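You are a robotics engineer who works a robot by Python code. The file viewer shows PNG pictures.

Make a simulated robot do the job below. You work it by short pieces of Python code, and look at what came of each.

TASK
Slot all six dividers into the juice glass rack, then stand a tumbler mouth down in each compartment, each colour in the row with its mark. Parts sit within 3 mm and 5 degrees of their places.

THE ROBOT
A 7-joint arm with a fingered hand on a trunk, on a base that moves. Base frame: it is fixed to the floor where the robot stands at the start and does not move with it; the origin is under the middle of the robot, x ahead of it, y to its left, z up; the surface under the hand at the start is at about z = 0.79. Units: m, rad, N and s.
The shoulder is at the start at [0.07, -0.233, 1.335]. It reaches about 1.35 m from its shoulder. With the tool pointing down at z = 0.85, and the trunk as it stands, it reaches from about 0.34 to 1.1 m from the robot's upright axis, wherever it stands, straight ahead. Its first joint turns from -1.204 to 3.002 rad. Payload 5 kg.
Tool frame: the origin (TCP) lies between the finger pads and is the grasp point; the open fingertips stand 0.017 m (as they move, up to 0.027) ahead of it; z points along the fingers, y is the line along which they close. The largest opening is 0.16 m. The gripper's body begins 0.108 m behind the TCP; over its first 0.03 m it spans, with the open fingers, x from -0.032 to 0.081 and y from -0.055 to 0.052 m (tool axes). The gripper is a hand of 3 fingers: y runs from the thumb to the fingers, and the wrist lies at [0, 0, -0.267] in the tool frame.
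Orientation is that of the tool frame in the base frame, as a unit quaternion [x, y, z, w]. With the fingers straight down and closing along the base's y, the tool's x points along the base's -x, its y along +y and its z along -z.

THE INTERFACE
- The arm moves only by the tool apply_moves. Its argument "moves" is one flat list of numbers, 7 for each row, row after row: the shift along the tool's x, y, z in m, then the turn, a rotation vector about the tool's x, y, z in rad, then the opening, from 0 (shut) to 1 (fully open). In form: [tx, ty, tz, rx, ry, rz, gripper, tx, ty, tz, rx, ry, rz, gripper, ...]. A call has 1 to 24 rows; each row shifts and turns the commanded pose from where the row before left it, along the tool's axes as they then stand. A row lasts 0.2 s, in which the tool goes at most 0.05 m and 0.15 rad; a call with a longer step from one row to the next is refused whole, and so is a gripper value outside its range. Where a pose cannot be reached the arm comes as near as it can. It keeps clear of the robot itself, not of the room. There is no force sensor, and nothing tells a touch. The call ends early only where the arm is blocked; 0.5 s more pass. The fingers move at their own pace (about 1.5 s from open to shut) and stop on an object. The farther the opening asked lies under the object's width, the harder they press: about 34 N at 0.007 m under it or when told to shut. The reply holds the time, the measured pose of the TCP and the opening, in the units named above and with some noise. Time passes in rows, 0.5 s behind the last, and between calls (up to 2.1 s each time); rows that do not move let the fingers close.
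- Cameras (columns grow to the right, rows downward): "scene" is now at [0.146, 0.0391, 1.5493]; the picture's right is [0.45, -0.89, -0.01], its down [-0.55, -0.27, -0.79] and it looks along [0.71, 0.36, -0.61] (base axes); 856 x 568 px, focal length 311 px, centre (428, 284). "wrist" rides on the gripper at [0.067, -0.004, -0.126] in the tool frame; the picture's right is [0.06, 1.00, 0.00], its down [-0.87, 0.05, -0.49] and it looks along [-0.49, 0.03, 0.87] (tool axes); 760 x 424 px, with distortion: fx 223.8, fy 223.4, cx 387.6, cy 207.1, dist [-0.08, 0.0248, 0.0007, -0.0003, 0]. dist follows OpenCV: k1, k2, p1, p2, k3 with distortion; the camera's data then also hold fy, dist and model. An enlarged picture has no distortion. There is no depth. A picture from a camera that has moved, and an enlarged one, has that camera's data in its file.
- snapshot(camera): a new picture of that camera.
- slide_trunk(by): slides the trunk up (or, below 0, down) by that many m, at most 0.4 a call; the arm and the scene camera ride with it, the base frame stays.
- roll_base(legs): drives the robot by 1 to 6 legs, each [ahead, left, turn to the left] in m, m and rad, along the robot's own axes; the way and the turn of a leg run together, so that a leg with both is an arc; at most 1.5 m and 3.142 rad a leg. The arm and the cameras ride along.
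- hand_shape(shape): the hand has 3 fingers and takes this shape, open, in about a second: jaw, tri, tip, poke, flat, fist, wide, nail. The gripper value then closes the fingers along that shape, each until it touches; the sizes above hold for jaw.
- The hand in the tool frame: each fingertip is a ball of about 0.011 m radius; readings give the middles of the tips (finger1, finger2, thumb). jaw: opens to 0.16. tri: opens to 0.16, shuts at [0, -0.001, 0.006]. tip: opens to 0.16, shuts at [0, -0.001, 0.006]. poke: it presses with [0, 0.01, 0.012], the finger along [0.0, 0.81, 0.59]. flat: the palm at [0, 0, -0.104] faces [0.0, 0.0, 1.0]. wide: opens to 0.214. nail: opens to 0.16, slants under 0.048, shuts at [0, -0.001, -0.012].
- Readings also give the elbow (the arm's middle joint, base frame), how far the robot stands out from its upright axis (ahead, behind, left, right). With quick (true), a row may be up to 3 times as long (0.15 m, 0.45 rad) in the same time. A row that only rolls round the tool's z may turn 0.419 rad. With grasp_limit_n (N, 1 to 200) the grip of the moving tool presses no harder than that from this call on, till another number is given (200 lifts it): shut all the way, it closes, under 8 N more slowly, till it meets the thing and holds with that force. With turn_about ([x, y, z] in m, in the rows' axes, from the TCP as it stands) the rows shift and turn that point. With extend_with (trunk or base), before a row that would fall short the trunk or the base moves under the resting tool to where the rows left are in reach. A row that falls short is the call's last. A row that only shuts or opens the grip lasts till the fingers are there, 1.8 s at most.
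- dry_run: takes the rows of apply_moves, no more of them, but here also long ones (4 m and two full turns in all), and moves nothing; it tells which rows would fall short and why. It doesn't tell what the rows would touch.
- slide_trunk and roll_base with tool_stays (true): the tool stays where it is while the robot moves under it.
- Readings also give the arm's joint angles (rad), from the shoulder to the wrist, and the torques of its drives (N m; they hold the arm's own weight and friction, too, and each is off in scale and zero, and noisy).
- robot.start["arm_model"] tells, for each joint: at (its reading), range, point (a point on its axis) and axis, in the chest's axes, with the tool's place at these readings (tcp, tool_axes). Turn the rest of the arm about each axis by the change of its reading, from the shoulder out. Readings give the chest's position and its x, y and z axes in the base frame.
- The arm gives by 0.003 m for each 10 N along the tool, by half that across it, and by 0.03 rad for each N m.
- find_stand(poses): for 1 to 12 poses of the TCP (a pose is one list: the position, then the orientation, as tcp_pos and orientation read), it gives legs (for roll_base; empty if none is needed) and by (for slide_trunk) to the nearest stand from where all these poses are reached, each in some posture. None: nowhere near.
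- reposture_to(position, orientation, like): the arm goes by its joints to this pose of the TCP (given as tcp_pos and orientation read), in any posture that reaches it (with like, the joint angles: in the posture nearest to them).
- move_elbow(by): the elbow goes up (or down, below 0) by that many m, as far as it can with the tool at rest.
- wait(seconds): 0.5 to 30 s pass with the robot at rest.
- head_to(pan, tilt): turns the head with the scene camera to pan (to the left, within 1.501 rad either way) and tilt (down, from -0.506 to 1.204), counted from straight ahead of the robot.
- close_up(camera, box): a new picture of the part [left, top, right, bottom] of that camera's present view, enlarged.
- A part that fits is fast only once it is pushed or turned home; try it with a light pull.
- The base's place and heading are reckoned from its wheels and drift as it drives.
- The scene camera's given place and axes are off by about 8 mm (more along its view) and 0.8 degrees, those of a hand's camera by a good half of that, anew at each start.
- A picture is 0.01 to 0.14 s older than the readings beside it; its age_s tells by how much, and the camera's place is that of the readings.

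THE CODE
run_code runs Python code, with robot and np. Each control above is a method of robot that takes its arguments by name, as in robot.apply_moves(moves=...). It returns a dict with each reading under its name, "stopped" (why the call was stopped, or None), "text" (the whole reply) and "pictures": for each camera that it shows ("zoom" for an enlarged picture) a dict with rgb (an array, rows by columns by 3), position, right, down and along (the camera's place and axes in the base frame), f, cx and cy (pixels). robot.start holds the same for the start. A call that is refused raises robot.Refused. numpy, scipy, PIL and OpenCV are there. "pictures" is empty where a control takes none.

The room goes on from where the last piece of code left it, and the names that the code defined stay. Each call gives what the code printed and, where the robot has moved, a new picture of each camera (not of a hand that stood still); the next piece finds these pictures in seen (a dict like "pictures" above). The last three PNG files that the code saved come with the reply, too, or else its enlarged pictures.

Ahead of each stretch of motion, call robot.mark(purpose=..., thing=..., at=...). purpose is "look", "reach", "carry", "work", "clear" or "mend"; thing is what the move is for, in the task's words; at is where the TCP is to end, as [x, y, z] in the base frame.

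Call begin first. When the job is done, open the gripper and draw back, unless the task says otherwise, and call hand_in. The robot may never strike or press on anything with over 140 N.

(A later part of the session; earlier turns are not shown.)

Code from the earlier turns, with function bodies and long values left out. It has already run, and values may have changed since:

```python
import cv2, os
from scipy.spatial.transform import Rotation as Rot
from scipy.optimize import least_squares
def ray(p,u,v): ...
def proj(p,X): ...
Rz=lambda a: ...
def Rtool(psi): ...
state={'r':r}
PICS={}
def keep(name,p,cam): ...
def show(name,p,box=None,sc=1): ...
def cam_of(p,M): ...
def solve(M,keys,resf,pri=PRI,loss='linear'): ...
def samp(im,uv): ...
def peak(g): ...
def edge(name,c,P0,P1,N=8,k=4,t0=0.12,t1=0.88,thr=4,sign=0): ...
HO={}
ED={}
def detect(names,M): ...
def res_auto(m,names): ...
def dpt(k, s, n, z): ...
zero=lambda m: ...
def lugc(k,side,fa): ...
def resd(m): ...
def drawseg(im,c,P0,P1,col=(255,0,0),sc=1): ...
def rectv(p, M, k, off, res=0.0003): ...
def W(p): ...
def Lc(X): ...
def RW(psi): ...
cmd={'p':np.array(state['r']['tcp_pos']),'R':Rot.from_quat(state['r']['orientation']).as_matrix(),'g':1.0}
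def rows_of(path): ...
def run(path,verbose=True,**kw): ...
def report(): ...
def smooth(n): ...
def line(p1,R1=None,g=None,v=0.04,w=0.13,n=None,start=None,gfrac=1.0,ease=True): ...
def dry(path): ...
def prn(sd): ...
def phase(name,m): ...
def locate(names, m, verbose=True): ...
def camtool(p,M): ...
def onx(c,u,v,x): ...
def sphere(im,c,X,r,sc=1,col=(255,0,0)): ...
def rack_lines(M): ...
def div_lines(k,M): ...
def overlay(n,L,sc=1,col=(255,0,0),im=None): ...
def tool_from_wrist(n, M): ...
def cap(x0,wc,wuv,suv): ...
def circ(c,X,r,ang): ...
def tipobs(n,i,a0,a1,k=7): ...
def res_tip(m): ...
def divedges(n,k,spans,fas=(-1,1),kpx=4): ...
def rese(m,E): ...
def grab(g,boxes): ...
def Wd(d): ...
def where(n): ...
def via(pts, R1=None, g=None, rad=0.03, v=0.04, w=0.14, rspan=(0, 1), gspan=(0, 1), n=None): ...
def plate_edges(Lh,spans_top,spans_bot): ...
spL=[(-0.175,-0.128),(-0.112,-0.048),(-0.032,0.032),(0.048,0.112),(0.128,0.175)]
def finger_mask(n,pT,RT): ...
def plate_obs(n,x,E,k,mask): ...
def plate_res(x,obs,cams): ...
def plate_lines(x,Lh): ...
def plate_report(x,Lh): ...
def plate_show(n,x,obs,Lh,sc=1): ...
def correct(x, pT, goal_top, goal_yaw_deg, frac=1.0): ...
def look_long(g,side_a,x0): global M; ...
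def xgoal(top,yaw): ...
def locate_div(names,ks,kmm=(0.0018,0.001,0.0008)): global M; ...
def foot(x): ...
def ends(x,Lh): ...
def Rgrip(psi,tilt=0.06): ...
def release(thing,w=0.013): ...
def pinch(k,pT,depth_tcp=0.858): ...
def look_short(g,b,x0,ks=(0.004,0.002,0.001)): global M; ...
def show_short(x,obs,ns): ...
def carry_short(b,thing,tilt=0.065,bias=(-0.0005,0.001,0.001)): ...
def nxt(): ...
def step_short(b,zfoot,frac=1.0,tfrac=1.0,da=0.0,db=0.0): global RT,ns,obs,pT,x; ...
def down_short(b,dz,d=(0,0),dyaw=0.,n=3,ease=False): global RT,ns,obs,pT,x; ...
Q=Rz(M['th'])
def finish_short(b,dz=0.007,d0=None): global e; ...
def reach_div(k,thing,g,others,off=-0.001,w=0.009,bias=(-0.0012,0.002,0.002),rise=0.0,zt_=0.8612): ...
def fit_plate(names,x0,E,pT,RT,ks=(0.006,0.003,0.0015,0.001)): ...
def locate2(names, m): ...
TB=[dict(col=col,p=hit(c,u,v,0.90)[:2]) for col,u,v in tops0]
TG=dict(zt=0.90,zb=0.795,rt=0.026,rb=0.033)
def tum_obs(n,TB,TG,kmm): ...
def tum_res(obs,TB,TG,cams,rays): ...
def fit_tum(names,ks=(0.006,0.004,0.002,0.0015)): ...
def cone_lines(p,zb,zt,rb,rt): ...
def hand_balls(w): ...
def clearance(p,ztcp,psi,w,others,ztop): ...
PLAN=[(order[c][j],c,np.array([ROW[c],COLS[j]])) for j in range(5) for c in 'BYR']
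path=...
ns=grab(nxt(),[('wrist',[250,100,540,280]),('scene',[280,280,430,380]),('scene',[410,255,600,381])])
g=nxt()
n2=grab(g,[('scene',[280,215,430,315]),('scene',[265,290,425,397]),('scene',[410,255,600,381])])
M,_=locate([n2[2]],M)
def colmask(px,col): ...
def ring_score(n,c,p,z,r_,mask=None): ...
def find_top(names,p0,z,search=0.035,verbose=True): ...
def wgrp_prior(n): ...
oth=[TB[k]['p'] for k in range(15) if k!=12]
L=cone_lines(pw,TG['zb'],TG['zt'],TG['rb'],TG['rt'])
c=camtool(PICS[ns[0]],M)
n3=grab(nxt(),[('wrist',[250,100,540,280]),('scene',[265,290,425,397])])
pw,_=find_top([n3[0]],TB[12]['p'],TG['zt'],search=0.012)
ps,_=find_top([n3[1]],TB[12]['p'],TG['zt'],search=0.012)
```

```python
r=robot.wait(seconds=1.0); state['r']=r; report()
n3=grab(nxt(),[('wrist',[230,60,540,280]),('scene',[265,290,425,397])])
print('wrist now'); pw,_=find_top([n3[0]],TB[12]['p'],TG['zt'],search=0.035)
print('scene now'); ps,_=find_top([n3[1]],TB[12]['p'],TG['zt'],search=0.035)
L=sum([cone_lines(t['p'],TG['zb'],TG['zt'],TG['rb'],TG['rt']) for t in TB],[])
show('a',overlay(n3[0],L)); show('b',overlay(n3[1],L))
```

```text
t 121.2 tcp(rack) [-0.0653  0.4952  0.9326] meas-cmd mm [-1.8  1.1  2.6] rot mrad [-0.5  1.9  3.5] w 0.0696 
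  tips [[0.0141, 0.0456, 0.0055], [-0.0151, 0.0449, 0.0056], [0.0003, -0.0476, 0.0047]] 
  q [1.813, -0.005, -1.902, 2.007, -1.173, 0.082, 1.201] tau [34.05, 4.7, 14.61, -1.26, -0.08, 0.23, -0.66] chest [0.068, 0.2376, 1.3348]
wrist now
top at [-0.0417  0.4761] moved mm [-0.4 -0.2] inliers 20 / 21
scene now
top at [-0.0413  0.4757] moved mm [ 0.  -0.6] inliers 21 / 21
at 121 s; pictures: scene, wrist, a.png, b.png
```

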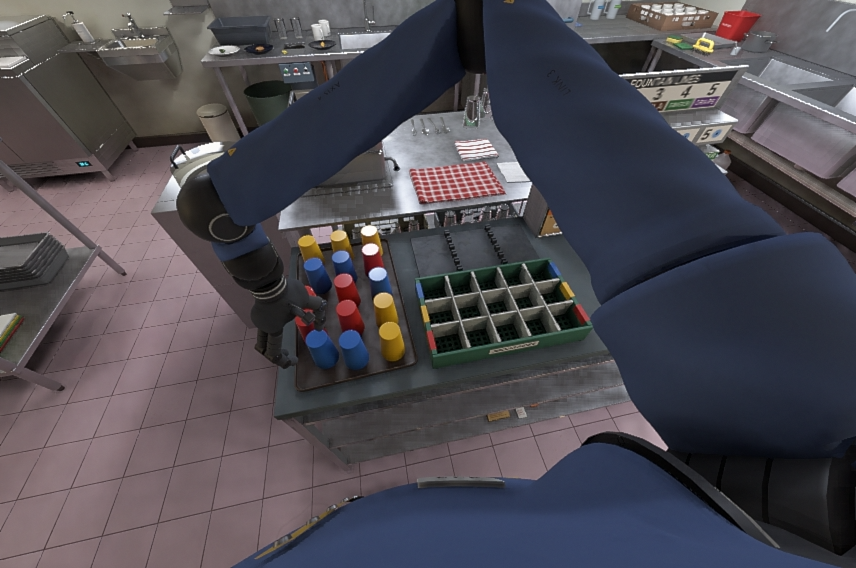

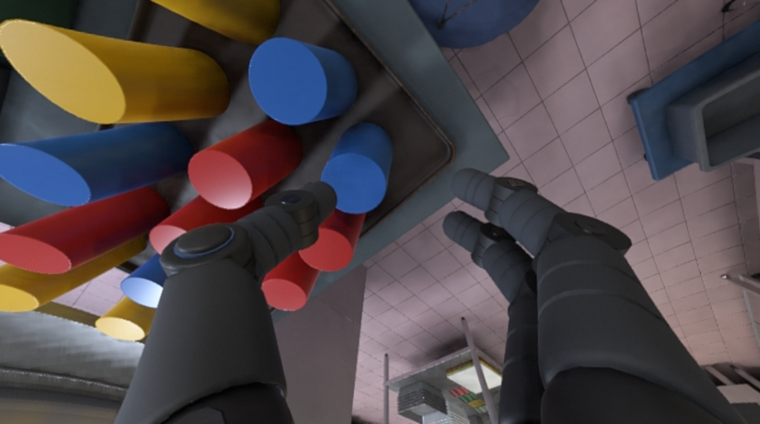

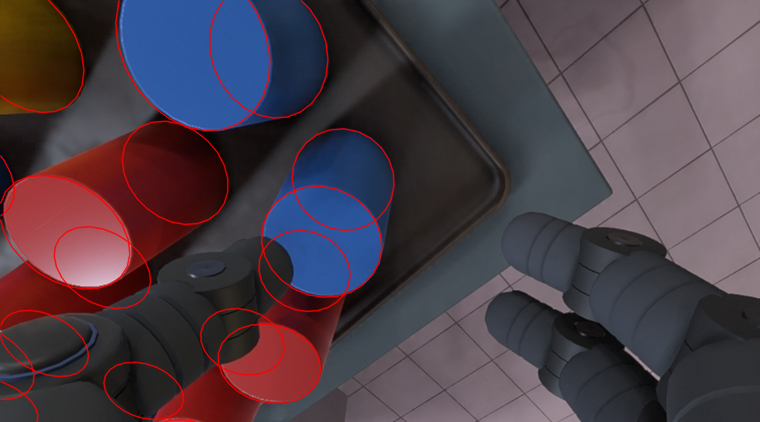

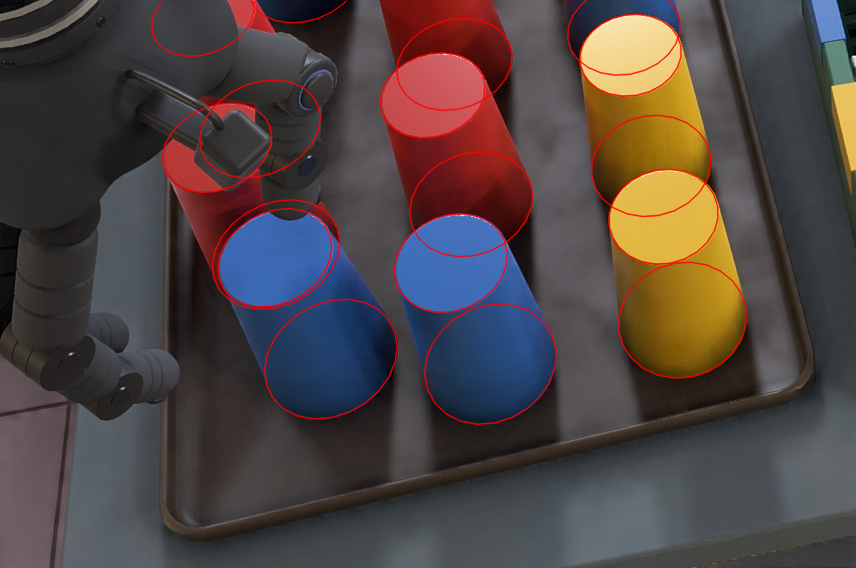

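```python
TB[12]['p']=(pw+ps)/2
def hand_balls(w):
    S=[]
    for x_ in(-0.015,0.015):
        t=np.array([x_,w/2+0.0104,0.006]); j=t+[0,0.016,-0.0195]; k=j+[0,0.012,-0.039]
        S+=[(t+(j-t)*s,0.0107) for s in np.linspace(0,1,5)]+[(j+(k-j)*s,0.012) for s in np.linspace(0.25,1,4)]
    t=np.array([0,-w/2-0.0118,0.0056]); j=t+[0,-0.007,-0.0245]; k=j+[0,-0.02,-0.035]
    S+=[(t+(j-t)*s,0.012) for s in np.linspace(0,1,5)]+[(j+(k-j)*s,0.014) for s in np.linspace(0.25,1,4)]
    return S
ZG=0.884; YOFF=0.0015
def grip_at(p,pT,psi):
    ydir=Rtool(np.radians(psi))[:,1]
    goal=np.r_[p,ZG]-YOFF*ydir; d=goal-pT; p1=cmd['p']+Wd(d)
    lat=np.linalg.norm(d[:2])
    if lat>0.005: path=via([np.r_[p1[:2],cmd['p'][2]-0.008],p1],rad=[0.012],v=0.025)
    else:
        path=[(np.r_[p1[:2],cmd['p'][2]-0.008],cmd['R'],cmd['g'])]; path+=line(p1,start=path[-1],n=3)
    path+=[(p1,cmd['R'],0.0)]
    return run(path,grasp_limit_n=10)
robot.mark(purpose='reach',thing='blue tumbler',at=[float(v) for v in W(np.r_[TB[12]['p'],ZG])])
pT,RT=tool_from_wrist(n3[0],M)
r=grip_at(TB[12]['p'],pT,-135)
n4=grab(nxt(),[('wrist',[280,100,500,280]),('scene',[265,290,425,397])])
pw,_=find_top([n4[0]],TB[12]['p'],TG['zt'],search=0.006); pT,RT=where(n4[0]); print('in tool',RT.T@(np.r_[pw,TG['zt']]-pT))
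show('a',overlay(n4[0],cone_lines(pw,TG['zb'],TG['zt'],TG['rb'],TG['rt']))); show('b',overlay(n4[1],cone_lines(pw,TG['zb'],TG['zt'],TG['rb'],TG['rt'])))
```

```text
t 124.0 tcp(rack) [-0.0413  0.4762  0.8831] meas-cmd mm [-2.1  2.   1.2] rot mrad [-0.5  1.9  3.5] w 0.0411 
  tips [[0.0148, 0.032, 0.0062], [-0.0154, 0.0321, 0.0071], [-0.0003, -0.0321, 0.0047]] 
  q [1.763, 0.021, -1.969, 1.97, -1.14, 0.028, 1.127] tau [34.82, 2.64, 14.54, -1.16, 0.03, 0.13, -0.62] chest [0.0676, 0.238, 1.3316]
top at [-0.0418  0.4775] moved mm [-0.3  1.6] inliers 23 / 24
vision [-0.04    0.4758  0.8845] reading [-0.0413  0.4762  0.8831] cmd [-0.0392  0.4742  0.8819] rot vis-cmd [-1.   0.1  4.5]
in tool [ 0.      0.0025 -0.0114]
at 124 s; pictures: scene, wrist, a.png, b.png
```

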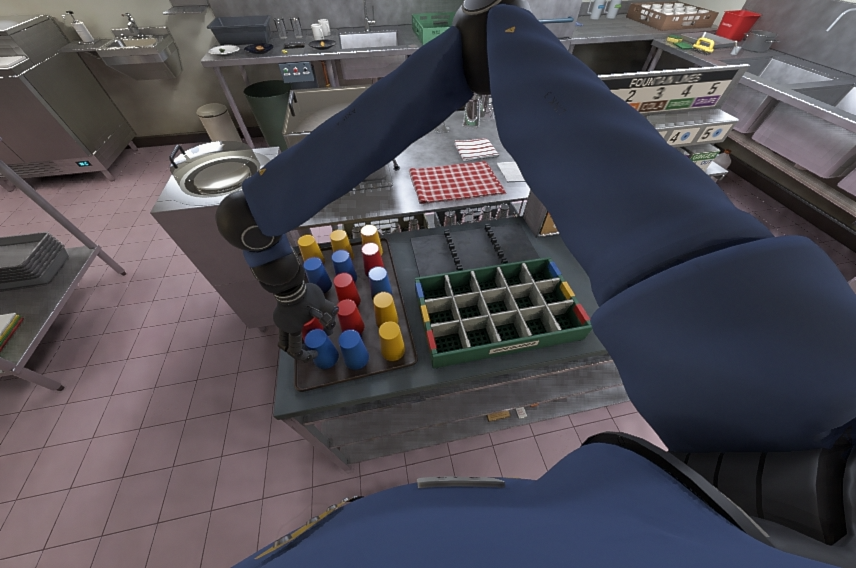

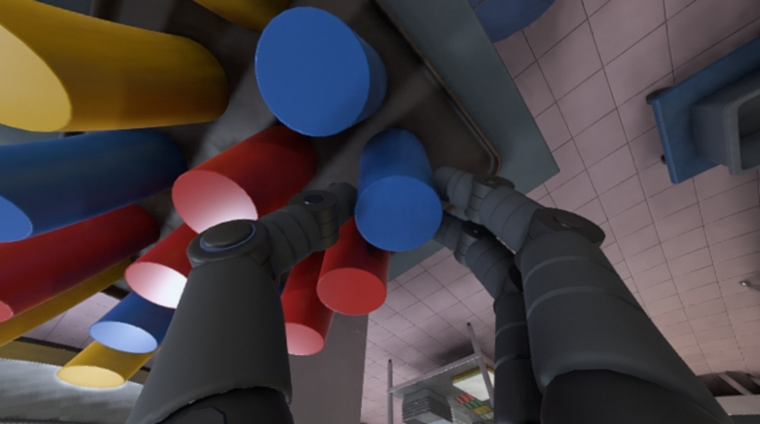

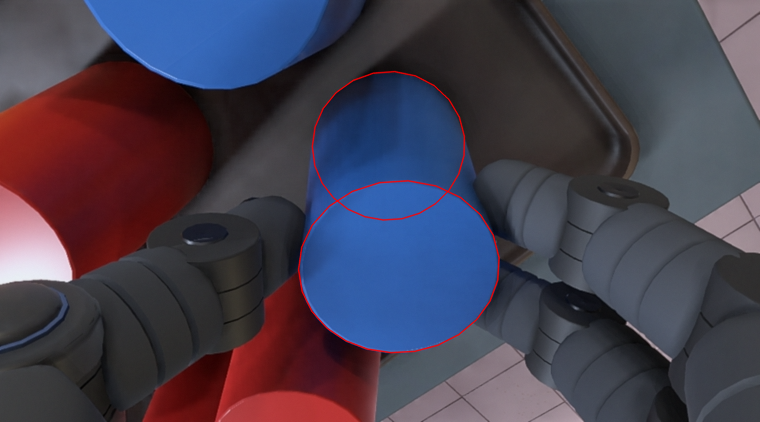

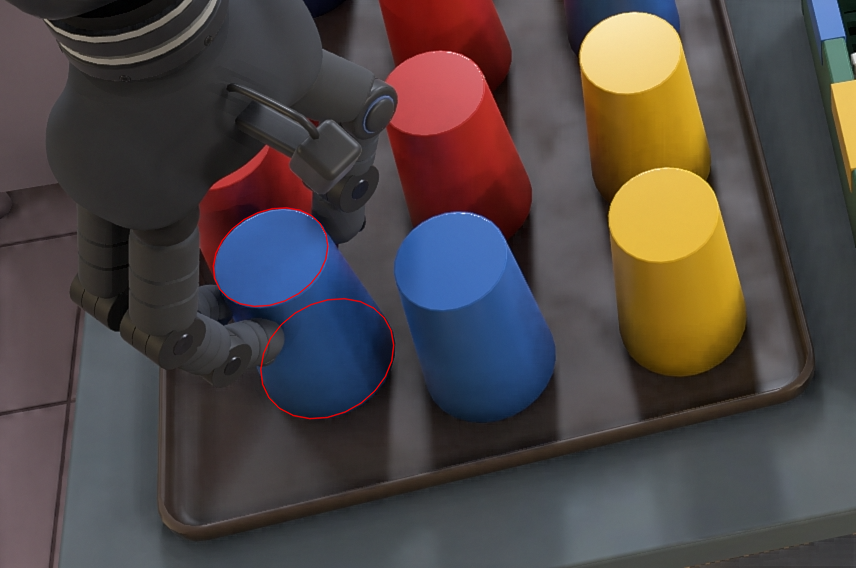

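```python
TH=0.0997; NAME={'B':'blue','Y':'yellow','R':'red'}
def cone_obs(n,v,col,k,mask):
    # v: top centre (3), tilt of the up axis (2)
    p=PICS[n]; c=cam_of(p,M); up=np.array([v[3],v[4],1.]); up/=np.linalg.norm(up); e1=np.cross([0,1,0],up); e1/=np.linalg.norm(e1); e2=np.cross(up,e1)
    rel=c['position']-v[:3]; a0=np.arctan2(rel@e2,rel@e1); D=np.hypot(rel@e1,rel@e2); rc=0.025-0.07*(rel@up); half=np.arccos(np.clip(rc/D,-1,1))
    def P(a,h): return v[:3]-up*h+(0.025+0.07*h)*(np.cos(a)*e1+np.sin(a)*e2)
    segs=[]; st=np.radians(12)
    for a in np.arange(0,2*np.pi-1e-6,st): segs.append((P(a,0),P(a+st,0),'top'))
    for a in np.arange(a0-half+0.15,a0+half-0.15-st,st): segs.append((P(a,TH),P(a+st,TH),'bot'))
    for sg in(-1,1):
        for h in np.arange(0.01,0.092,0.008): segs.append((P(a0+sg*half,h),P(a0+sg*half,h+0.008),'side'))
    out={'top':[],'bot':[],'side':[]}; H,Wd_=mask.shape; cen=proj(c,np.stack([v[:3],v[:3]-up*TH]))
    for A,B,kind in segs:
        dep=(A-c['position'])@c['along']; kk=int(np.ceil(k*c['f']/dep))+1
        for u in edge(n,c,A,B,N=1,k=kk,t0=.5,t1=.5,thr=2.5):
            if mask[int(u[1]),int(u[0])]: continue
            px=samp(p['rgb'],u+np.array([[3,0],[-3,0],[0,3],[0,-3.]]))
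            if colmask(px,col).any(): out[kind].append(u)
    return [(n,kind,np.array([ray(c,*u) for u in uv]),np.array(uv)) for kind,uv in out.items() if uv]
def cone_res(v,obs,cams):
    up=np.array([v[3],v[4],1.]); up/=np.linalg.norm(up); out=[]
    for n,kind,d,uv in obs:
        o=cams[n]['position']
        if kind=='side':
            hs=np.linspace(0,TH,21); Cs=v[:3]-up*hs[:,None]; rs=(0.025+0.07*hs)*0.9976
            nrm=np.cross(d,up); nrm/=np.linalg.norm(nrm,axis=1)[:,None]; dist=np.abs(nrm@(v[:3]-o))
            w_=np.cross(nrm,d); h=((v[:3]-o)@w_.T)/(w_@up); sl=0.07*np.abs(d@up)/np.sqrt(1-(d@up)**2)
            out.append((dist*np.sqrt(1-np.minimum(sl,0.95)**2)-(0.025+0.07*h))*1000)
        else:
            h=0 if kind=='top' else TH; C=v[:3]-up*h; X=o+d*(((C-o)@up)/(d@up))[:,None]
            out.append((np.linalg.norm(X-C,axis=1)-(0.025+0.07*h))*1000)
    return np.concatenate(out)
def tips_mask(n,pT,RT):
    p=PICS[n]; c=cam_of(p,M); m=np.zeros(p['rgb'].shape[:2],np.uint8); w=p['read']['gripper_width']
    S=hand_balls(w)
    if p['cam']=='scene': S=S+[(np.array([0,0,z]),0.055) for z in(-0.12,-0.16,-0.2)]+[(np.array([0.07,0,-0.135]),0.025)]
    for X,r_ in S:
        u=proj(c,circ(c,pT+RT@X,r_+0.001,np.linspace(0,360,20))); cv2.fillPoly(m,[np.clip(np.round(u),-2e4,2e4).astype(np.int32)],1)
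    return m
def fit_cone(names,v0,col,pT,RT,ks=(0.005,0.003,0.0015)):
    cams={n:cam_of(PICS[n],M) for n in names}; masks={n:tips_mask(n,pT,RT) for n in names}; v=np.array(v0,float)
    for k in ks:
        obs=sum([cone_obs(n,v,col,k,masks[n]) for n in names],[])
        s=least_squares(lambda y:np.r_[cone_res(y,obs,cams),(y-v0)/[.01,.01,.004,.1,.1]*0.3],v,loss='cauchy',f_scale=max(0.35,k*150),x_scale=0.001); v=s.x
    e=cone_res(v,obs,cams); up=np.array([v[3],v[4],1.]); up/=np.linalg.norm(up); ft=v[:3]-up*TH
    print('cone',{n[0]+kd[0]:len(d) for n,kd,d,_ in obs},'med',np.median(np.abs(e)).round(2),'inl',(np.abs(e)<0.7).mean().round(2),'top',v[:3],'tilt',v[3:],'foot',ft)
    return v,ft,obs
def cone_show(n,v,obs):
    up=np.array([v[3],v[4],1.]); up/=np.linalg.norm(up); e1=np.cross([0,1,0],up); e1/=np.linalg.norm(e1); e2=np.cross(up,e1); L=[]; an=np.radians(np.arange(0,361,12))
    for h in(0,TH):
        P_=v[:3]-up*h+(0.025+0.07*h)*(np.cos(an)[:,None]*e1+np.sin(an)[:,None]*e2); L+=list(zip(P_[:-1],P_[1:]))
    im=overlay(n,L,col=(0,255,0))
    for nn,kind,d,uv in obs:
        if nn==n:
            for u in uv: cv2.circle(im,tuple(int(round(t)) for t in u),2,(255,0,255),-1)
    return im
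def scene_box(pts,pad=10):
    sc=dict(cam_of(PICS['s63c'],M)); sc.update(f=311.1,cx=428.,cy=284.); u=proj(sc,np.array(pts)); lo,hi=u.min(0),u.max(0); mid=(lo+hi)/2
    hh=max((hi[1]-lo[1])/2,(hi[0]-lo[0])/3)+pad; return [mid[0]-1.5*hh,mid[1]-hh,mid[0]+1.5*hh,mid[1]+hh]
def locate_soft(names,m,prior):
    g=PICS[names[0]]['grp']; m=dict(m); gk=[f'{g}_{i}' for i in range(6)]; [m.setdefault(k,0.) for k in gk]
    for it in range(3):
        detect(names,m); use=[n for n in names if len(HO[n])+len(ED[n])]
        if not use: break
        m,sd,s=solve(m,gk,lambda mm:(lambda e:np.sign(e)*np.sqrt(np.log1p((e/(1.0 if it==0 else 0.5))**2)))(res_auto(mm,use)),pri={k:prior[i//3] for i,k in enumerate(gk)})
    print(' ',g,{n[-1]:(len(HO[n]),len(ED[n])) for n in names},'off',np.round(np.array([m[k] for k in gk])*1000,1)); return m
INH=np.array([0,0.0025,-0.0114])
def look_tum(goal,col,v0=None):
    global M
    t=Lc(state['r']['tcp_pos'])
    ns=grab(nxt(),[('wrist',[290,100,500,275]),('wrist',[130,0,400,190]),('wrist',[380,0,650,190]),('scene',[410,250,600,376]),('scene',scene_box([t+[0,0,0.02],t+[0,0,-0.1]],16))])
    M=locate_soft(ns[:3],M,(0.0015,0.003)); M=locate_soft(ns[3:],M,(0.0007,0.001))
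    pT,RT=where(ns[0]); top=pT+RT@INH
    v,ft,obs=fit_cone([ns[0],ns[4]],np.r_[top,-RT[0,2],-RT[1,2]] if v0 is None else v0,col,pT,RT)
    up=np.array([v[3],v[4],1.]); print('  in tool: top',RT.T@(v[:3]-pT),'up',RT.T@up/np.linalg.norm(up),' foot error mm',np.round(1000*(ft[:2]-goal),1))
    return v,ft,obs,pT,RT,ns
def carry_tum(goal,col,R1=None,bias=(-0.0005,0.001,0.002),off=None):
    R1=RW(-135) if R1 is None else R1; Rr=Rz(-M['th'])@R1
    off=Rr@np.array([0,0.0025,0.0883]) if off is None else off
    robot.mark(purpose='carry',thing=NAME[col]+' tumbler',at=[float(v) for v in W(np.r_[goal,0.7991]-off)])
    p0=cmd['p'].copy(); top=1.015; tg=W(np.r_[goal,0.868]-off-np.array(bias))
    path=via([np.r_[p0[:2],top],np.r_[tg[:2],top],tg],R1=R1,rad=[0.03,0.03],v=0.047,rspan=(0.2,0.85))
    print('rows',len(path)); return run(path)
i,col,goal=PLAN[0]
carry_tum(goal,col)
v,ft,obs,pT,RT,ns=look_tum(goal,col); show('a',cone_show(ns[0],v,obs)); show('b',cone_show(ns[4],v,obs))
```

```text
rows 24
t 129.3 tcp(rack) [ 0.0797 -0.1599  0.9552] meas-cmd mm [-3.1  3.4  0.9] rot mrad [-0.5  1.9  3.5] w 0.0414 
  tips [[0.015, 0.0306, 0.0057], [-0.0154, 0.0321, 0.0071], [-0.0003, -0.0321, 0.0047]] 
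  q [2.033, 1.087, -2.224, 1.955, -1.279, 0.099, 0.026] tau [26.79, -15.2, 15.19, -2.09, -0.05, -0.01, -0.69] chest [0.0676, 0.2331, 1.3322]
  gw67 {'a': (15, 4), 'b': (0, 7), 'c': (16, 8)} off [ 0.1  0.9  0.3 -6.  -0.2  0.4]
  gs67 {'d': (18, 25), 'e': (0, 4)} off [ 0.1  0.3 -0.   0.1 -0.1  0.2]
vision [ 0.0799 -0.1592  0.9564] reading [ 0.0797 -0.1599  0.9552] cmd [ 0.0828 -0.1633  0.9543] rot vis-cmd [-5.2  2.2  4.6]
cone {'wt': 20, 'wb': 11, 'ws': 15, 'sb': 13, 'ss': 15} med 0.05 inl 0.96 top [ 0.0785 -0.1566  0.9672] tilt [-0.0023  0.0158] foot [ 0.0787 -0.1582  0.8675]
  in tool: top [-0.0007  0.0028 -0.0107] up [-0.0044  0.0106 -0.9999]  foot error mm [-1.8  2.3]
at 129 s; pictures: scene, wrist, a.png, b.png
```

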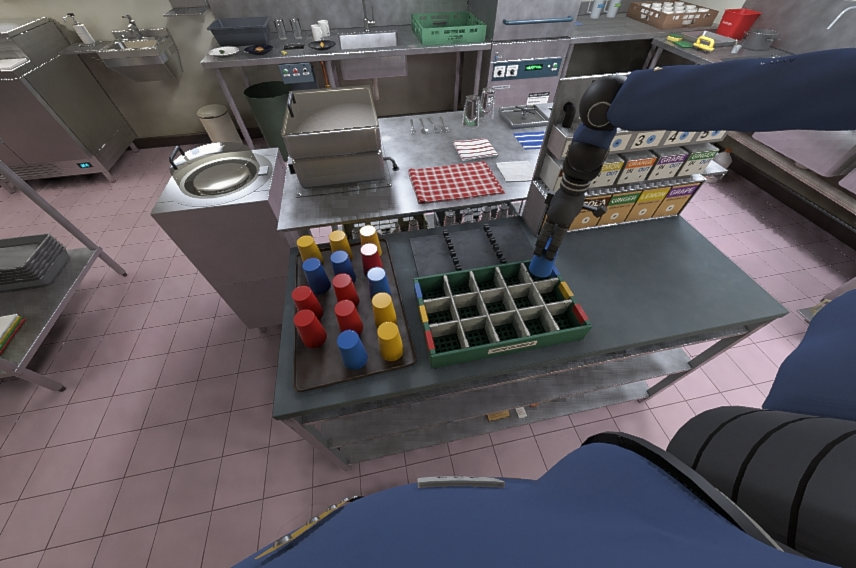

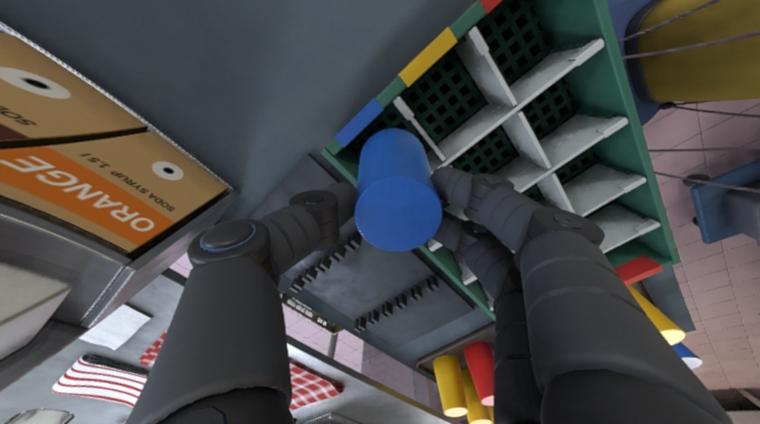

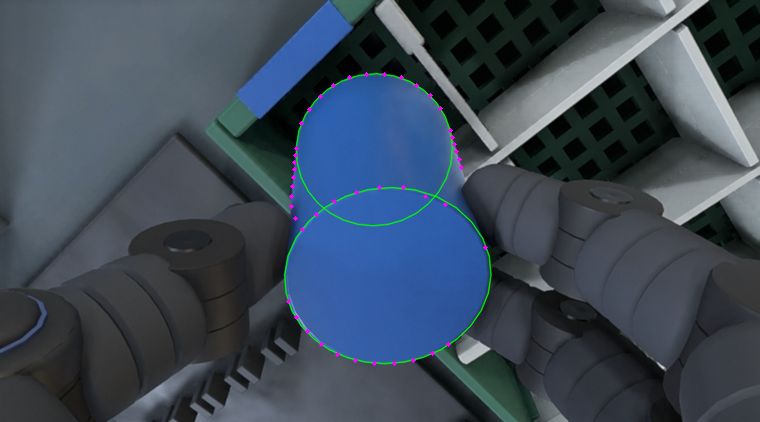

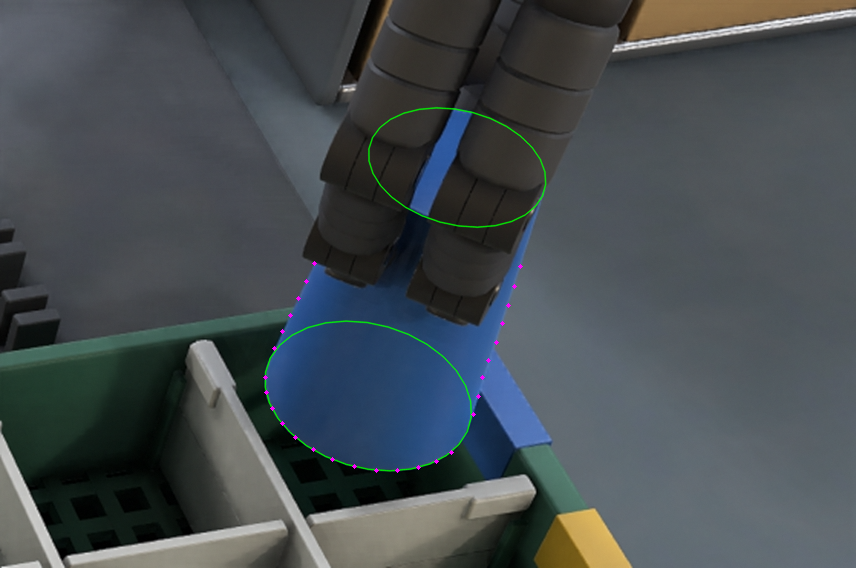

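```python
def set_down(goal,col,v,ft,pT,drift=(0.,0.)):
    up=np.array([v[3],v[4],1.]); up/=np.linalg.norm(up); rv=np.cross(up,[0,0,1])
    dR=Rot.from_rotvec(rv*(0.9 if np.linalg.norm(rv)>0.012 else 0)).as_matrix()
    pnew=np.r_[goal-np.array(drift),ft[2]]+dR@(pT-ft); p1=cmd['p']+Q@(pnew-pT); R1=Q@dR@Q.T@cmd['R']; dz=ft[2]-0.7991+0.0012
    path=[(p1+[0,0,-0.005],R1,0.)]; path+=line(p1+[0,0,-dz],start=path[-1],n=5)
    robot.mark(purpose='carry',thing=NAME[col]+' tumbler',at=[float(t) for t in path[-1][0]])
    run(path)
def let_go(col):
    robot.mark(purpose='clear',thing=NAME[col]+' tumbler',at=[float(t) for t in cmd['p']+[0,0,0.05]])
    run([(cmd['p'],cmd['R'],0.061/0.16)],verbose=False)
def pick_yaw(i,left):
    oth=[TB[k]['p'] for k in left if k!=i]
    sc=[(min(clearance(TB[i]['p'],ZG,psi,0.068,oth,0.896),0.014)-abs(psi+135)*2e-5,psi) for psi in range(-160,-109,5)]
    return max(sc)[1],max(sc)[0]
def reach_tum(i,col,left,bias=(-0.001,0.001,0.002)):
    psi,cl=pick_yaw(i,left); p=TB[i]['p']; ydir=Rtool(np.radians(psi))[:,1]
    robot.mark(purpose='reach',thing=NAME[col]+' tumbler',at=[float(t) for t in W(np.r_[p,ZG])])
    p0=cmd['p'].copy(); top=0.962; tg=W(np.r_[p,0.929]-YOFF*ydir-np.array(bias))
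    path=via([np.r_[p0[:2],top],np.r_[tg[:2],top],tg],R1=RW(psi),rad=[0.032,0.03],v=0.047,rspan=(0.15,0.9))
    path=[(P_,R_,(g_ if k<len(path)//2 else 0.068/0.16)) for k,(P_,R_,g_) in enumerate(path)]
    print('reach',i,col,'yaw',psi,'clear',round(cl*1000),'rows',len(path)); run(path); return psi
def look_pick(i):
    global M
    ns=grab(nxt(),[('wrist',[270,90,520,265]),('scene',[275,215,440,395]),('scene',[410,245,600,371])])
    M=locate_soft([ns[2]],M,(0.0007,0.001))
    pw,q=find_top([ns[0]],TB[i]['p'],TG['zt'],search=0.035); pT,RT=where(ns[0]); return pw,q,pT,ns
DONE={}
def check_placed(n,ks):
    for k in ks:
        i,col,goal=PLAN[k]; p,q=find_top([n],DONE.get(k,goal),0.7991+TH,search=0.007,verbose=False)
        print('  placed',k,col,'error mm',np.round(1000*(p-goal),1),'inliers',q)
        if q>=10: DONE[k]=p
LEFT=list(range(15))
set_down(goal,col,v,ft,pT); LEFT.remove(i); let_go(col)
i,col,goal=PLAN[1]; psi=reach_tum(i,col,LEFT); pw,q,pT,ns=look_pick(i); check_placed(ns[2],[0])
show('a',overlay(ns[0],cone_lines(pw,TG['zb'],TG['zt'],TG['rb'],TG['rt']))); show('b',overlay(ns[2],cone_lines(PLAN[0][2],0.7991,0.7991+TH,0.032,0.025)))
```

```text
t 130.9 tcp(rack) [ 0.0837 -0.1657  0.8878] meas-cmd mm [-1.   1.1  3.1] rot mrad [ 1.9 -0.4  3.5] w 0.0414 
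  tips [[0.015, 0.0306, 0.0057], [-0.0154, 0.0321, 0.0071], [-0.0003, -0.0321, 0.0047]] 
  q [1.895, 1.091, -2.21, 1.904, -1.185, 0.035, -0.017] tau [26.55, -10.83, 13.99, -1.53, -0.04, -0.13, -0.79] chest [0.0676, 0.2329, 1.3376]
reach 14 Y yaw -135 clear 14 rows 17
t 135.9 tcp(rack) [-0.0523  0.3054  0.9299] meas-cmd mm [0.7 3.5 2.9] rot mrad [ 1.5  2.4 -0.9] w 0.0674 
  tips [[0.015, 0.0452, 0.0064], [-0.0153, 0.0443, 0.0066], [-0.0002, -0.0454, 0.0044]] 
  q [1.813, 0.349, -1.958, 2.241, -1.197, -0.005, 1.065] tau [33.66, 0.71, 14.46, 0.0, 0.09, 0.05, -0.68] chest [0.0691, 0.2352, 1.3348]
  gs68 {'c': (29, 25)} off [-0.   0.   0.1  0.4  0.   0.5]
top at [-0.0563  0.304 ] moved mm [-1.3  0.1] inliers 22 / 22
vision [-0.0543  0.3045  0.9312] reading [-0.0523  0.3054  0.9299] cmd [-0.053   0.3018  0.927 ] rot vis-cmd [1.3 3.3 0.1]
  placed 0 B error mm [ 2.8 -1.7] inliers 24
at 136 s; pictures: scene, wrist, a.png, b.png
```

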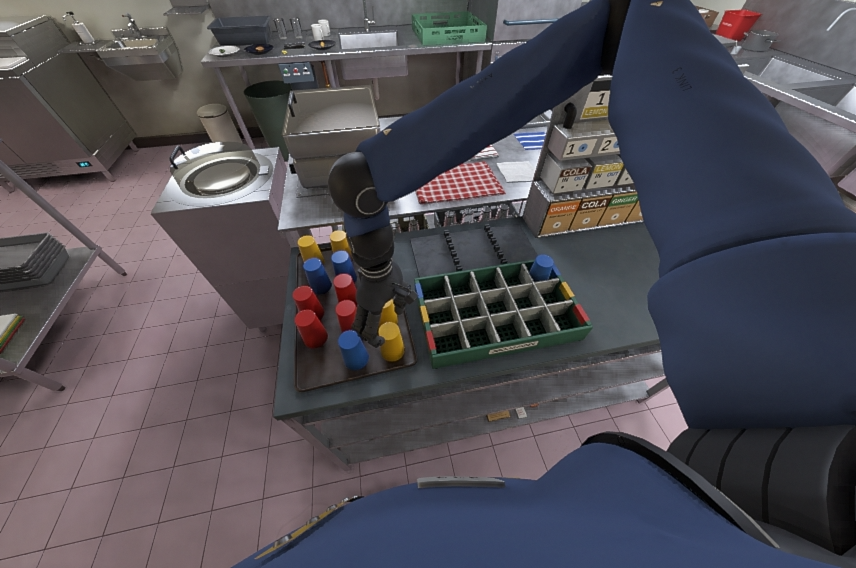

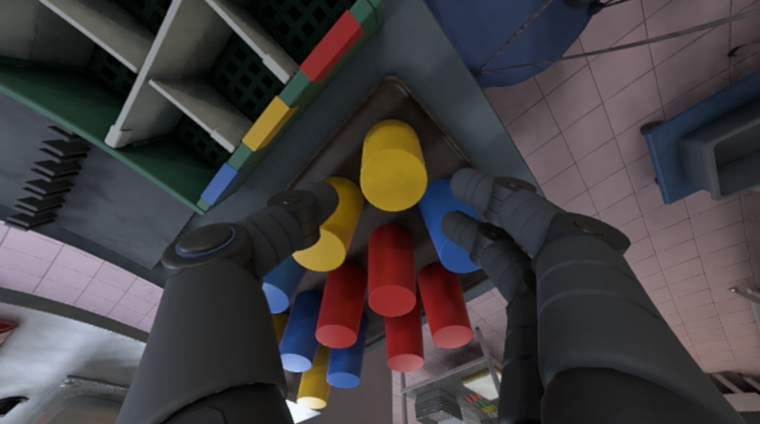

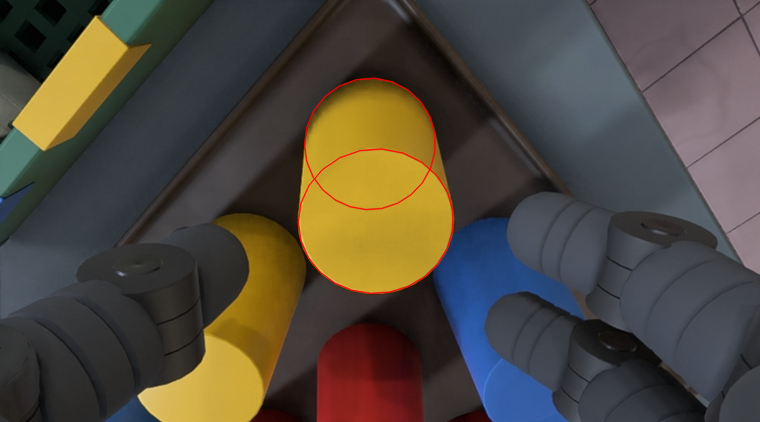

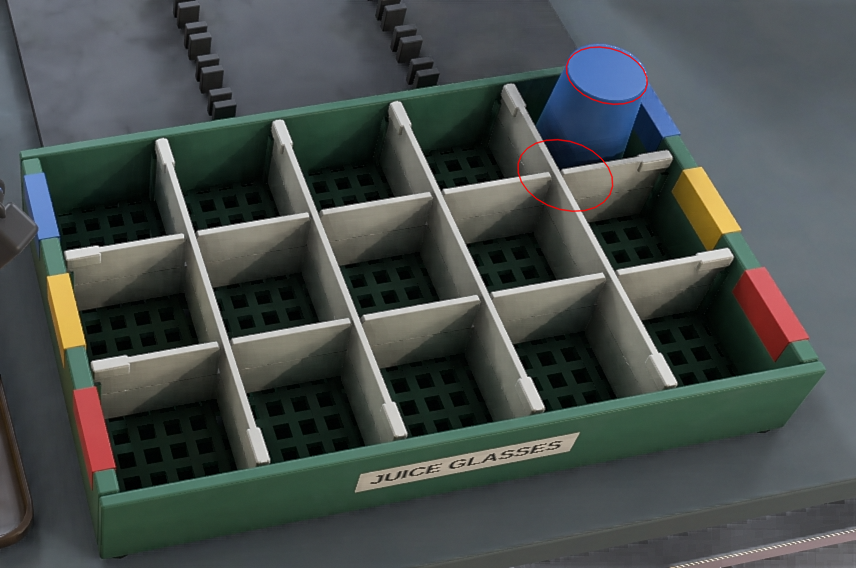

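```python
RD={'A':('L',-0.04),'B':('L',0.04),'C':('S',-0.12),'D':('S',-0.04),'E':('S',0.04),'F':('S',0.12)}
for k,(ty,o) in RD.items():
    for e_ in '01': M.setdefault(f'r{k}{e_}',0.); M.setdefault(f'z{k}{e_}',0.)
def rpt(k,s,side):
    ty,o=RD[k]; Lh=0.1985 if ty=='L' else 0.1185; t=(s/Lh+1)/2
    def f(m):
        n=o+m[f'r{k}0']*(1-t)+m[f'r{k}1']*t+side*0.0018; z=0.8591+m[f'z{k}0']*(1-t)+m[f'z{k}1']*t
        return np.array([n,s,z]) if ty=='L' else np.array([s,n,z])
    return f
def rack_top_edges(n,m,kmm,mask=None,occl=()):
    c=cam_of(PICS[n],m); out=[]; im=PICS[n]['rgb']
    for k,(ty,o) in RD.items():
        for s0_,s1_ in (spL if ty=='L' else [(-0.095,-0.048),(-0.032,0.032),(0.048,0.095)]):
            for side in(-1,1):
                f0,f1=rpt(k,s0_,side),rpt(k,s1_,side); dep=((f0(m)+f1(m))/2-c['position'])@c['along']
                if dep<0.06: continue
                uv=edge(n,c,f0(m),f1(m),N=4,k=int(np.ceil(kmm*c['f']/dep)),thr=6); ok=[]
                for u in uv:
                    px=samp(im,u+np.array([[2.5,0],[-2.5,0],[0,2.5],[0,-2.5]])); grey=(px.min(1)>110)&(px.max(1)<1.25*px.min(1))
                    ok.append(grey.any() and not any(colmask(px,cc).any() for cc in 'RYB') and (mask is None or not mask[int(u[1]),int(u[0])]))
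                uv=uv[np.array(ok,bool)] if len(uv) else uv
                if len(uv): out.append((n,f0,f1,uv))
    return out
PICS['s62c']['grp']='gs63'
names_=['s63c','w53a','w53c','w59a','w59c','w67a','w67c']
E=[]
for n in names_:
    if n[0]=='w':
        pT_,RT_=tool_from_wrist(n,M); mk_=finger_mask(n,pT_,RT_)
    else: mk_=None
    E+=[e_ for e_ in rack_top_edges(n,M,0.0015,mk_) if not(n[:3] in('w53','w59') and abs(e_[1](M)[1]-0.12)<0.003 and abs(e_[2](M)[1]-0.12)<0.003)]
keys=[f'{c_}{k}{e_}' for c_ in 'rz' for k in RD for e_ in '01']
M,sd,s=solve(M,keys,lambda m:np.arcsinh(rese(m,E)/0.4),pri={k:0.002 for k in keys})
for k in RD: print(k,RD[k],'across mm',[round(1000*M[f'r{k}{e_}'],1) for e_ in '01'],'height mm',[round(1000*M[f'z{k}{e_}'],1) for e_ in '01'],'sd',[round(1000*sd[f'z{k}{e_}'],1) for e_ in '01'])
print(len(rese(M,E)),np.median(np.abs(rese(M,E))))
```

```text
A ('L', -0.04) across mm [np.float64(0.4), np.float64(-0.4)] height mm [np.float64(0.0), np.float64(-0.2)] sd [np.float64(0.2), np.float64(0.3)]
B ('L', 0.04) across mm [np.float64(0.4), np.float64(-0.0)] height mm [np.float64(-0.2), np.float64(-0.7)] sd [np.float64(0.1), np.float64(0.1)]
C ('S', -0.12) across mm [np.float64(-0.4), np.float64(-0.5)] height mm [np.float64(0.1), np.float64(-0.7)] sd [np.float64(0.2), np.float64(0.2)]
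D ('S', -0.04) across mm [np.float64(-0.4), np.float64(-0.8)] height mm [np.float64(-0.1), np.float64(-0.7)] sd [np.float64(0.2), np.float64(0.2)]
E ('S', 0.04) across mm [np.float64(0.4), np.float64(0.9)] height mm [np.float64(-0.3), np.float64(0.9)] sd [np.float64(0.9), np.float64(0.5)]
F ('S', 0.12) across mm [np.float64(-0.4), np.float64(-0.6)] height mm [np.float64(0.4), np.float64(0.4)] sd [np.float64(1.9), np.float64(1.9)]
401 0.285409113241397
at 136 s; pictures: none, as the robot has not moved
```

```python
for k in RD:
    for e_ in '01': M[f'z{k}{e_}']=0.
def locate_wrist(names,m):
    g=PICS[names[0]]['grp']; m=dict(m); gk=[f'{g}_{i}' for i in range(6)]; [m.setdefault(k,0.) for k in gk]
    for it,kmm in enumerate((0.0017,0.0012,0.0008)):
        detect(names,m); use=[n for n in names if len(HO[n])+len(ED[n])]; pT_,RT_=tool_from_wrist(names[0],m)
        E=sum([rack_top_edges(n,m,kmm,tips_mask(n,pT_,RT_)) for n in names],[])
        def f(mm):
            e=np.r_[res_auto(mm,use) if use else [],rese(mm,E)/1.2 if E else []]; return np.sign(e)*np.sqrt(np.log1p((e/(1.0 if it==0 else 0.5))**2))
        m,sd,s=solve(m,gk,f,pri={k:(0.0012,0.0025)[i//3] for i,k in enumerate(gk)})
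    print(' ',g,{n[-1]:(len(HO[n]),len(ED[n])) for n in names},'top edges',sum(len(e[3]) for e in E),'off',np.round(np.array([m[k] for k in gk])*1000,1)); return m
INUP=np.array([0,0.008,-1.])
def look_tum(goal,col):
    global M
    t=Lc(state['r']['tcp_pos'])
    ns=grab(nxt(),[('wrist',[290,100,500,275]),('wrist',[130,0,400,190]),('wrist',[380,0,650,190]),('scene',[410,245,600,371]),('scene',scene_box([t+[0,0,0.02],t+[0,0,-0.1]],16))])
    M=locate_wrist(ns[:3],M); M=locate_soft(ns[3:],M,(0.0007,0.001))
    pT,RT=where(ns[0]); top=pT+RT@INH; u0=RT@INUP
    v,ft,obs=fit_cone([ns[0],ns[4]],np.r_[top,u0[0],u0[1]],col,pT,RT,ks=(0.003,0.002,0.0013))
    up=np.array([v[3],v[4],1.]); print('  in tool: top',RT.T@(v[:3]-pT),'up',RT.T@up/np.linalg.norm(up),' foot error mm',np.round(1000*(ft[:2]-goal),1))
    return v,ft,obs,pT,RT,ns
def in_hand(col):
    # the held tumbler in the tool frame, from the wrist camera alone
    global INH
    n=grab(nxt(),[('wrist',[290,100,500,275])])[0]; pT,RT=tool_from_wrist(n,M); top=pT+RT@np.array([0,0.0025,-0.0115])
    v,ft,obs=fit_cone([n],np.r_[top,0,0],col,pT,RT,ks=(0.004,0.002,0.0013)); INH=RT.T@(v[:3]-pT); up=np.array([v[3],v[4],1.])
    print('  gripped: top',INH,'up',RT.T@up); return INH,RT.T@(ft-pT),n,v,obs
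def carry_tum(goal,col,foot_tool,bias=(-0.0013,0.0015,0.0025),zfoot=0.8035):
    R1=RW(-135); Rr=Rz(-M['th'])@R1; off=Rr@foot_tool
    robot.mark(purpose='carry',thing=NAME[col]+' tumbler',at=[float(t) for t in W(np.r_[goal,0.7991]-off)])
    p0=cmd['p'].copy(); top=1.015; tg=W(np.r_[goal,zfoot]-off-np.array(bias)); pre=tg+[0,0,0.062]
    path=via([np.r_[p0[:2],top],np.r_[tg[:2],top],pre],R1=R1,rad=[0.03,0.03],v=0.047,rspan=(0.2,0.85))
    path+=line(tg,start=path[-1],n=4)
    print('rows',len(path))
    if len(path)>24:
        k=len(path)-5; run(path[:k],verbose=False) if k<=24 else None; path=path[k:] if k<=24 else path
    return run(path)
YOFF=0.0022
r=grip_at(pw,pT,psi); top_t,foot_t,n,v,obs=in_hand(col)
assert 0.036<r['gripper_width']<0.05 and np.linalg.norm(top_t-[0,0.0025,-0.0115])<0.004
carry_tum(goal,col,foot_t+[0,-0.0005,0])
v,ft,obs,pT,RT,ns=look_tum(goal,col); show('a',cone_show(ns[0],v,obs)); show('b',cone_show(ns[4],v,obs))
```

```text
t 138.5 tcp(rack) [-0.0536  0.3021  0.8826] meas-cmd mm [-0.2  2.3  2.8] rot mrad [1.5 2.4 0.7] w 0.0414 
  tips [[0.0146, 0.0317, 0.0074], [-0.0147, 0.0321, 0.0071], [-0.0001, -0.0327, 0.0051]] 
  q [1.751, 0.339, -2.005, 2.213, -1.171, -0.082, 1.037] tau [32.64, 0.17, 13.3, 0.18, 0.07, 0.2, -0.69] chest [0.0684, 0.2369, 1.3336]
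cone {'wt': 19, 'wb': 9, 'ws': 14} med 0.05 inl 0.95 top [-0.0563  0.3037  0.8948] tilt [-0.003  -0.0021] foot [-0.056   0.3039  0.7951]
  gripped: top [-0.0001  0.0022 -0.0117] up [ 0.0039  0.003  -1.    ]
rows 23
t 143.6 tcp(rack) [-0.0014 -0.1618  0.8931] meas-cmd mm [-3.3  1.6  4.1] rot mrad [1.5 2.4 0.7] w 0.0411 
  tips [[0.0154, 0.0311, 0.0064], [-0.0148, 0.0308, 0.0063], [-0.0001, -0.0327, 0.0051]] 
  q [1.946, 1.201, -2.234, 2.098, -1.239, -0.042, 0.061] tau [23.75, -13.46, 14.96, -0.09, 0.04, 0.03, -0.67] chest [0.0668, 0.2318, 1.3368]
  gw70 {'a': (4, 6), 'b': (0, 5), 'c': (5, 6)} top edges 34 off [-0.9  0.5  1.3 -3.9  1.6 -0.1]
  gs70 {'d': (28, 19), 'e': (1, 7)} off [ 0.2  0.2 -0.3 -0.1 -0.1  0.7]
vision [-0.0001 -0.1609  0.8935] reading [-0.0014 -0.1618  0.8931] cmd [ 0.002  -0.1634  0.889 ] rot vis-cmd [-3.9  3.1  0.3]
cone {'wt': 19, 'ws': 9, 'st': 1, 'ss': 3} med 0.05 inl 1.0 top [-0.001  -0.1593  0.9055] tilt [ 0.0006 -0.0038] foot [-0.001  -0.1589  0.8058]
  in tool: top [-0.0004  0.0017 -0.012 ] up [ 0.0072 -0.0036 -1.    ]  foot error mm [-1.   1.6]
at 144 s; pictures: scene, wrist, a.png, b.png
```

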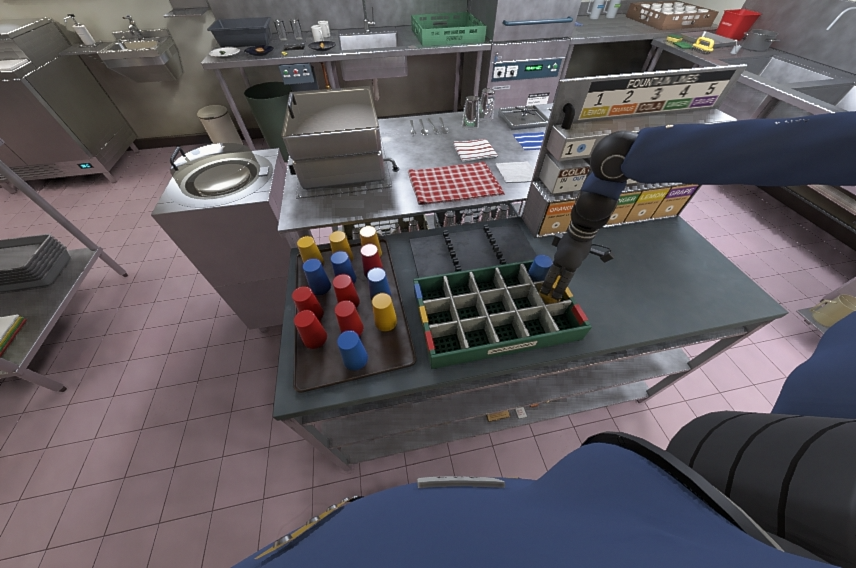

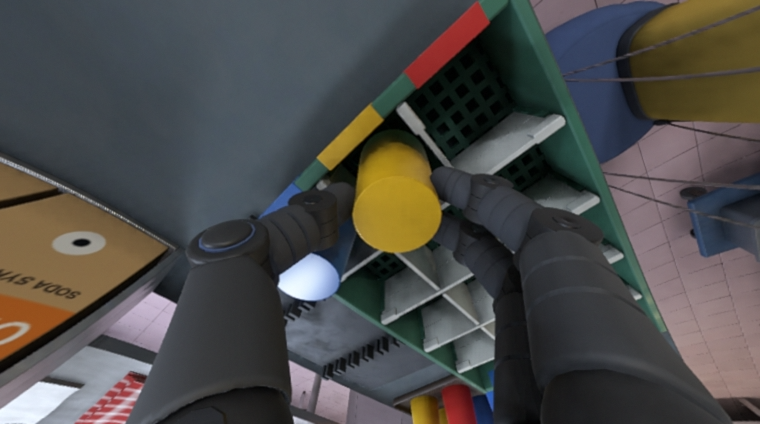

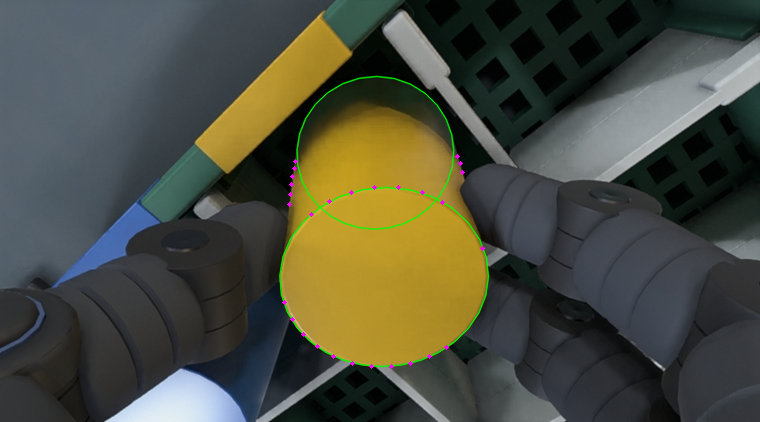

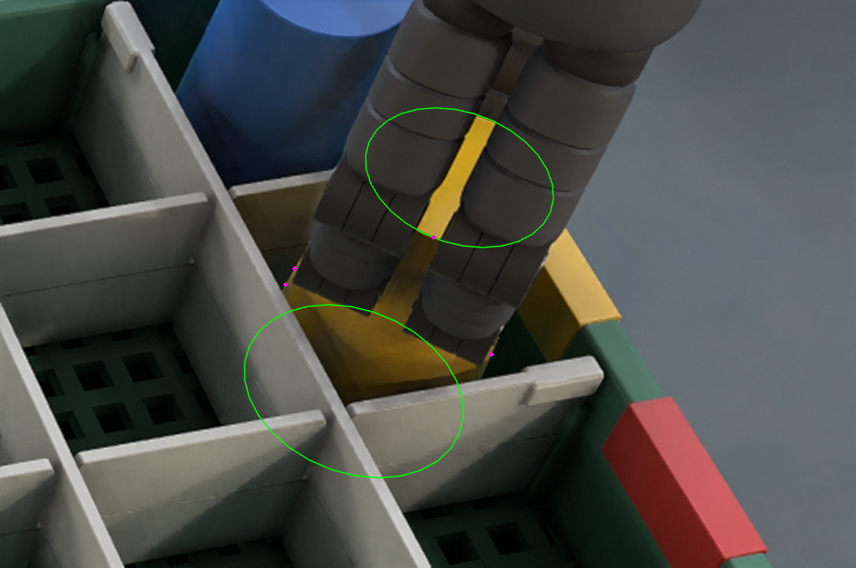

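```python
print(i,col,goal,ft,pT,Lc(cmd['p']),cmd['g'])
print(PLAN, LEFT, DONE)
```

```text
14 Y [ 0.     -0.1605] [-0.001  -0.1589  0.8058] [-0.0001 -0.1609  0.8935] [ 0.002  -0.1634  0.889 ] 0.0
[(12, 'B', array([ 0.0805, -0.1605])), (14, 'Y', array([ 0.    , -0.1605])), (9, 'R', array([-0.0805, -0.1605])), (13, 'B', array([ 0.0805, -0.08  ])), (11, 'Y', array([ 0.  , -0.08])), (10, 'R', array([-0.0805, -0.08  ])), (8, 'B', array([0.0805, 0.    ])), (0, 'Y', array([0., 0.])), (6, 'R', array([-0.0805,  0.    ])), (3, 'B', array([0.0805, 0.08  ])), (1, 'Y', array([0.  , 0.08])), (7, 'R', array([-0.0805,  0.08  ])), (4, 'B', array([0.0805, 0.1605])), (2, 'Y', array([0.    , 0.1605])), (5, 'R', array([-0.0805,  0.1605]))] [0, 1, 2, 3, 4, 5, 6, 7, 8, 9, 10, 11, 13, 14] {0: array([ 0.0833, -0.1622])}
at 144 s; pictures: none, as the robot has not moved
```

```python
n0=grab(nxt(),[('scene',[0,0,856,568]),('wrist',[0,0,760,424]),('scene',[410,245,600,371])])
print(n0)
show('a',PICS[n0[0]]['rgb']); show('b',PICS[n0[1]]['rgb']); show('c',PICS[n0[2]]['rgb'])
print(INH,INUP,TG)
```

```text
['s71a', 'w71b', 's71c']
[-0.0001  0.0022 -0.0117] [ 0.     0.008 -1.   ] {'zt': np.float64(0.8959362845561951), 'zb': np.float64(0.7964135738290762), 'rt': np.float64(0.02482775782312157), 'rb': np.float64(0.031973681282615574)}
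at 144 s; pictures: a.png, b.png, c.png
```

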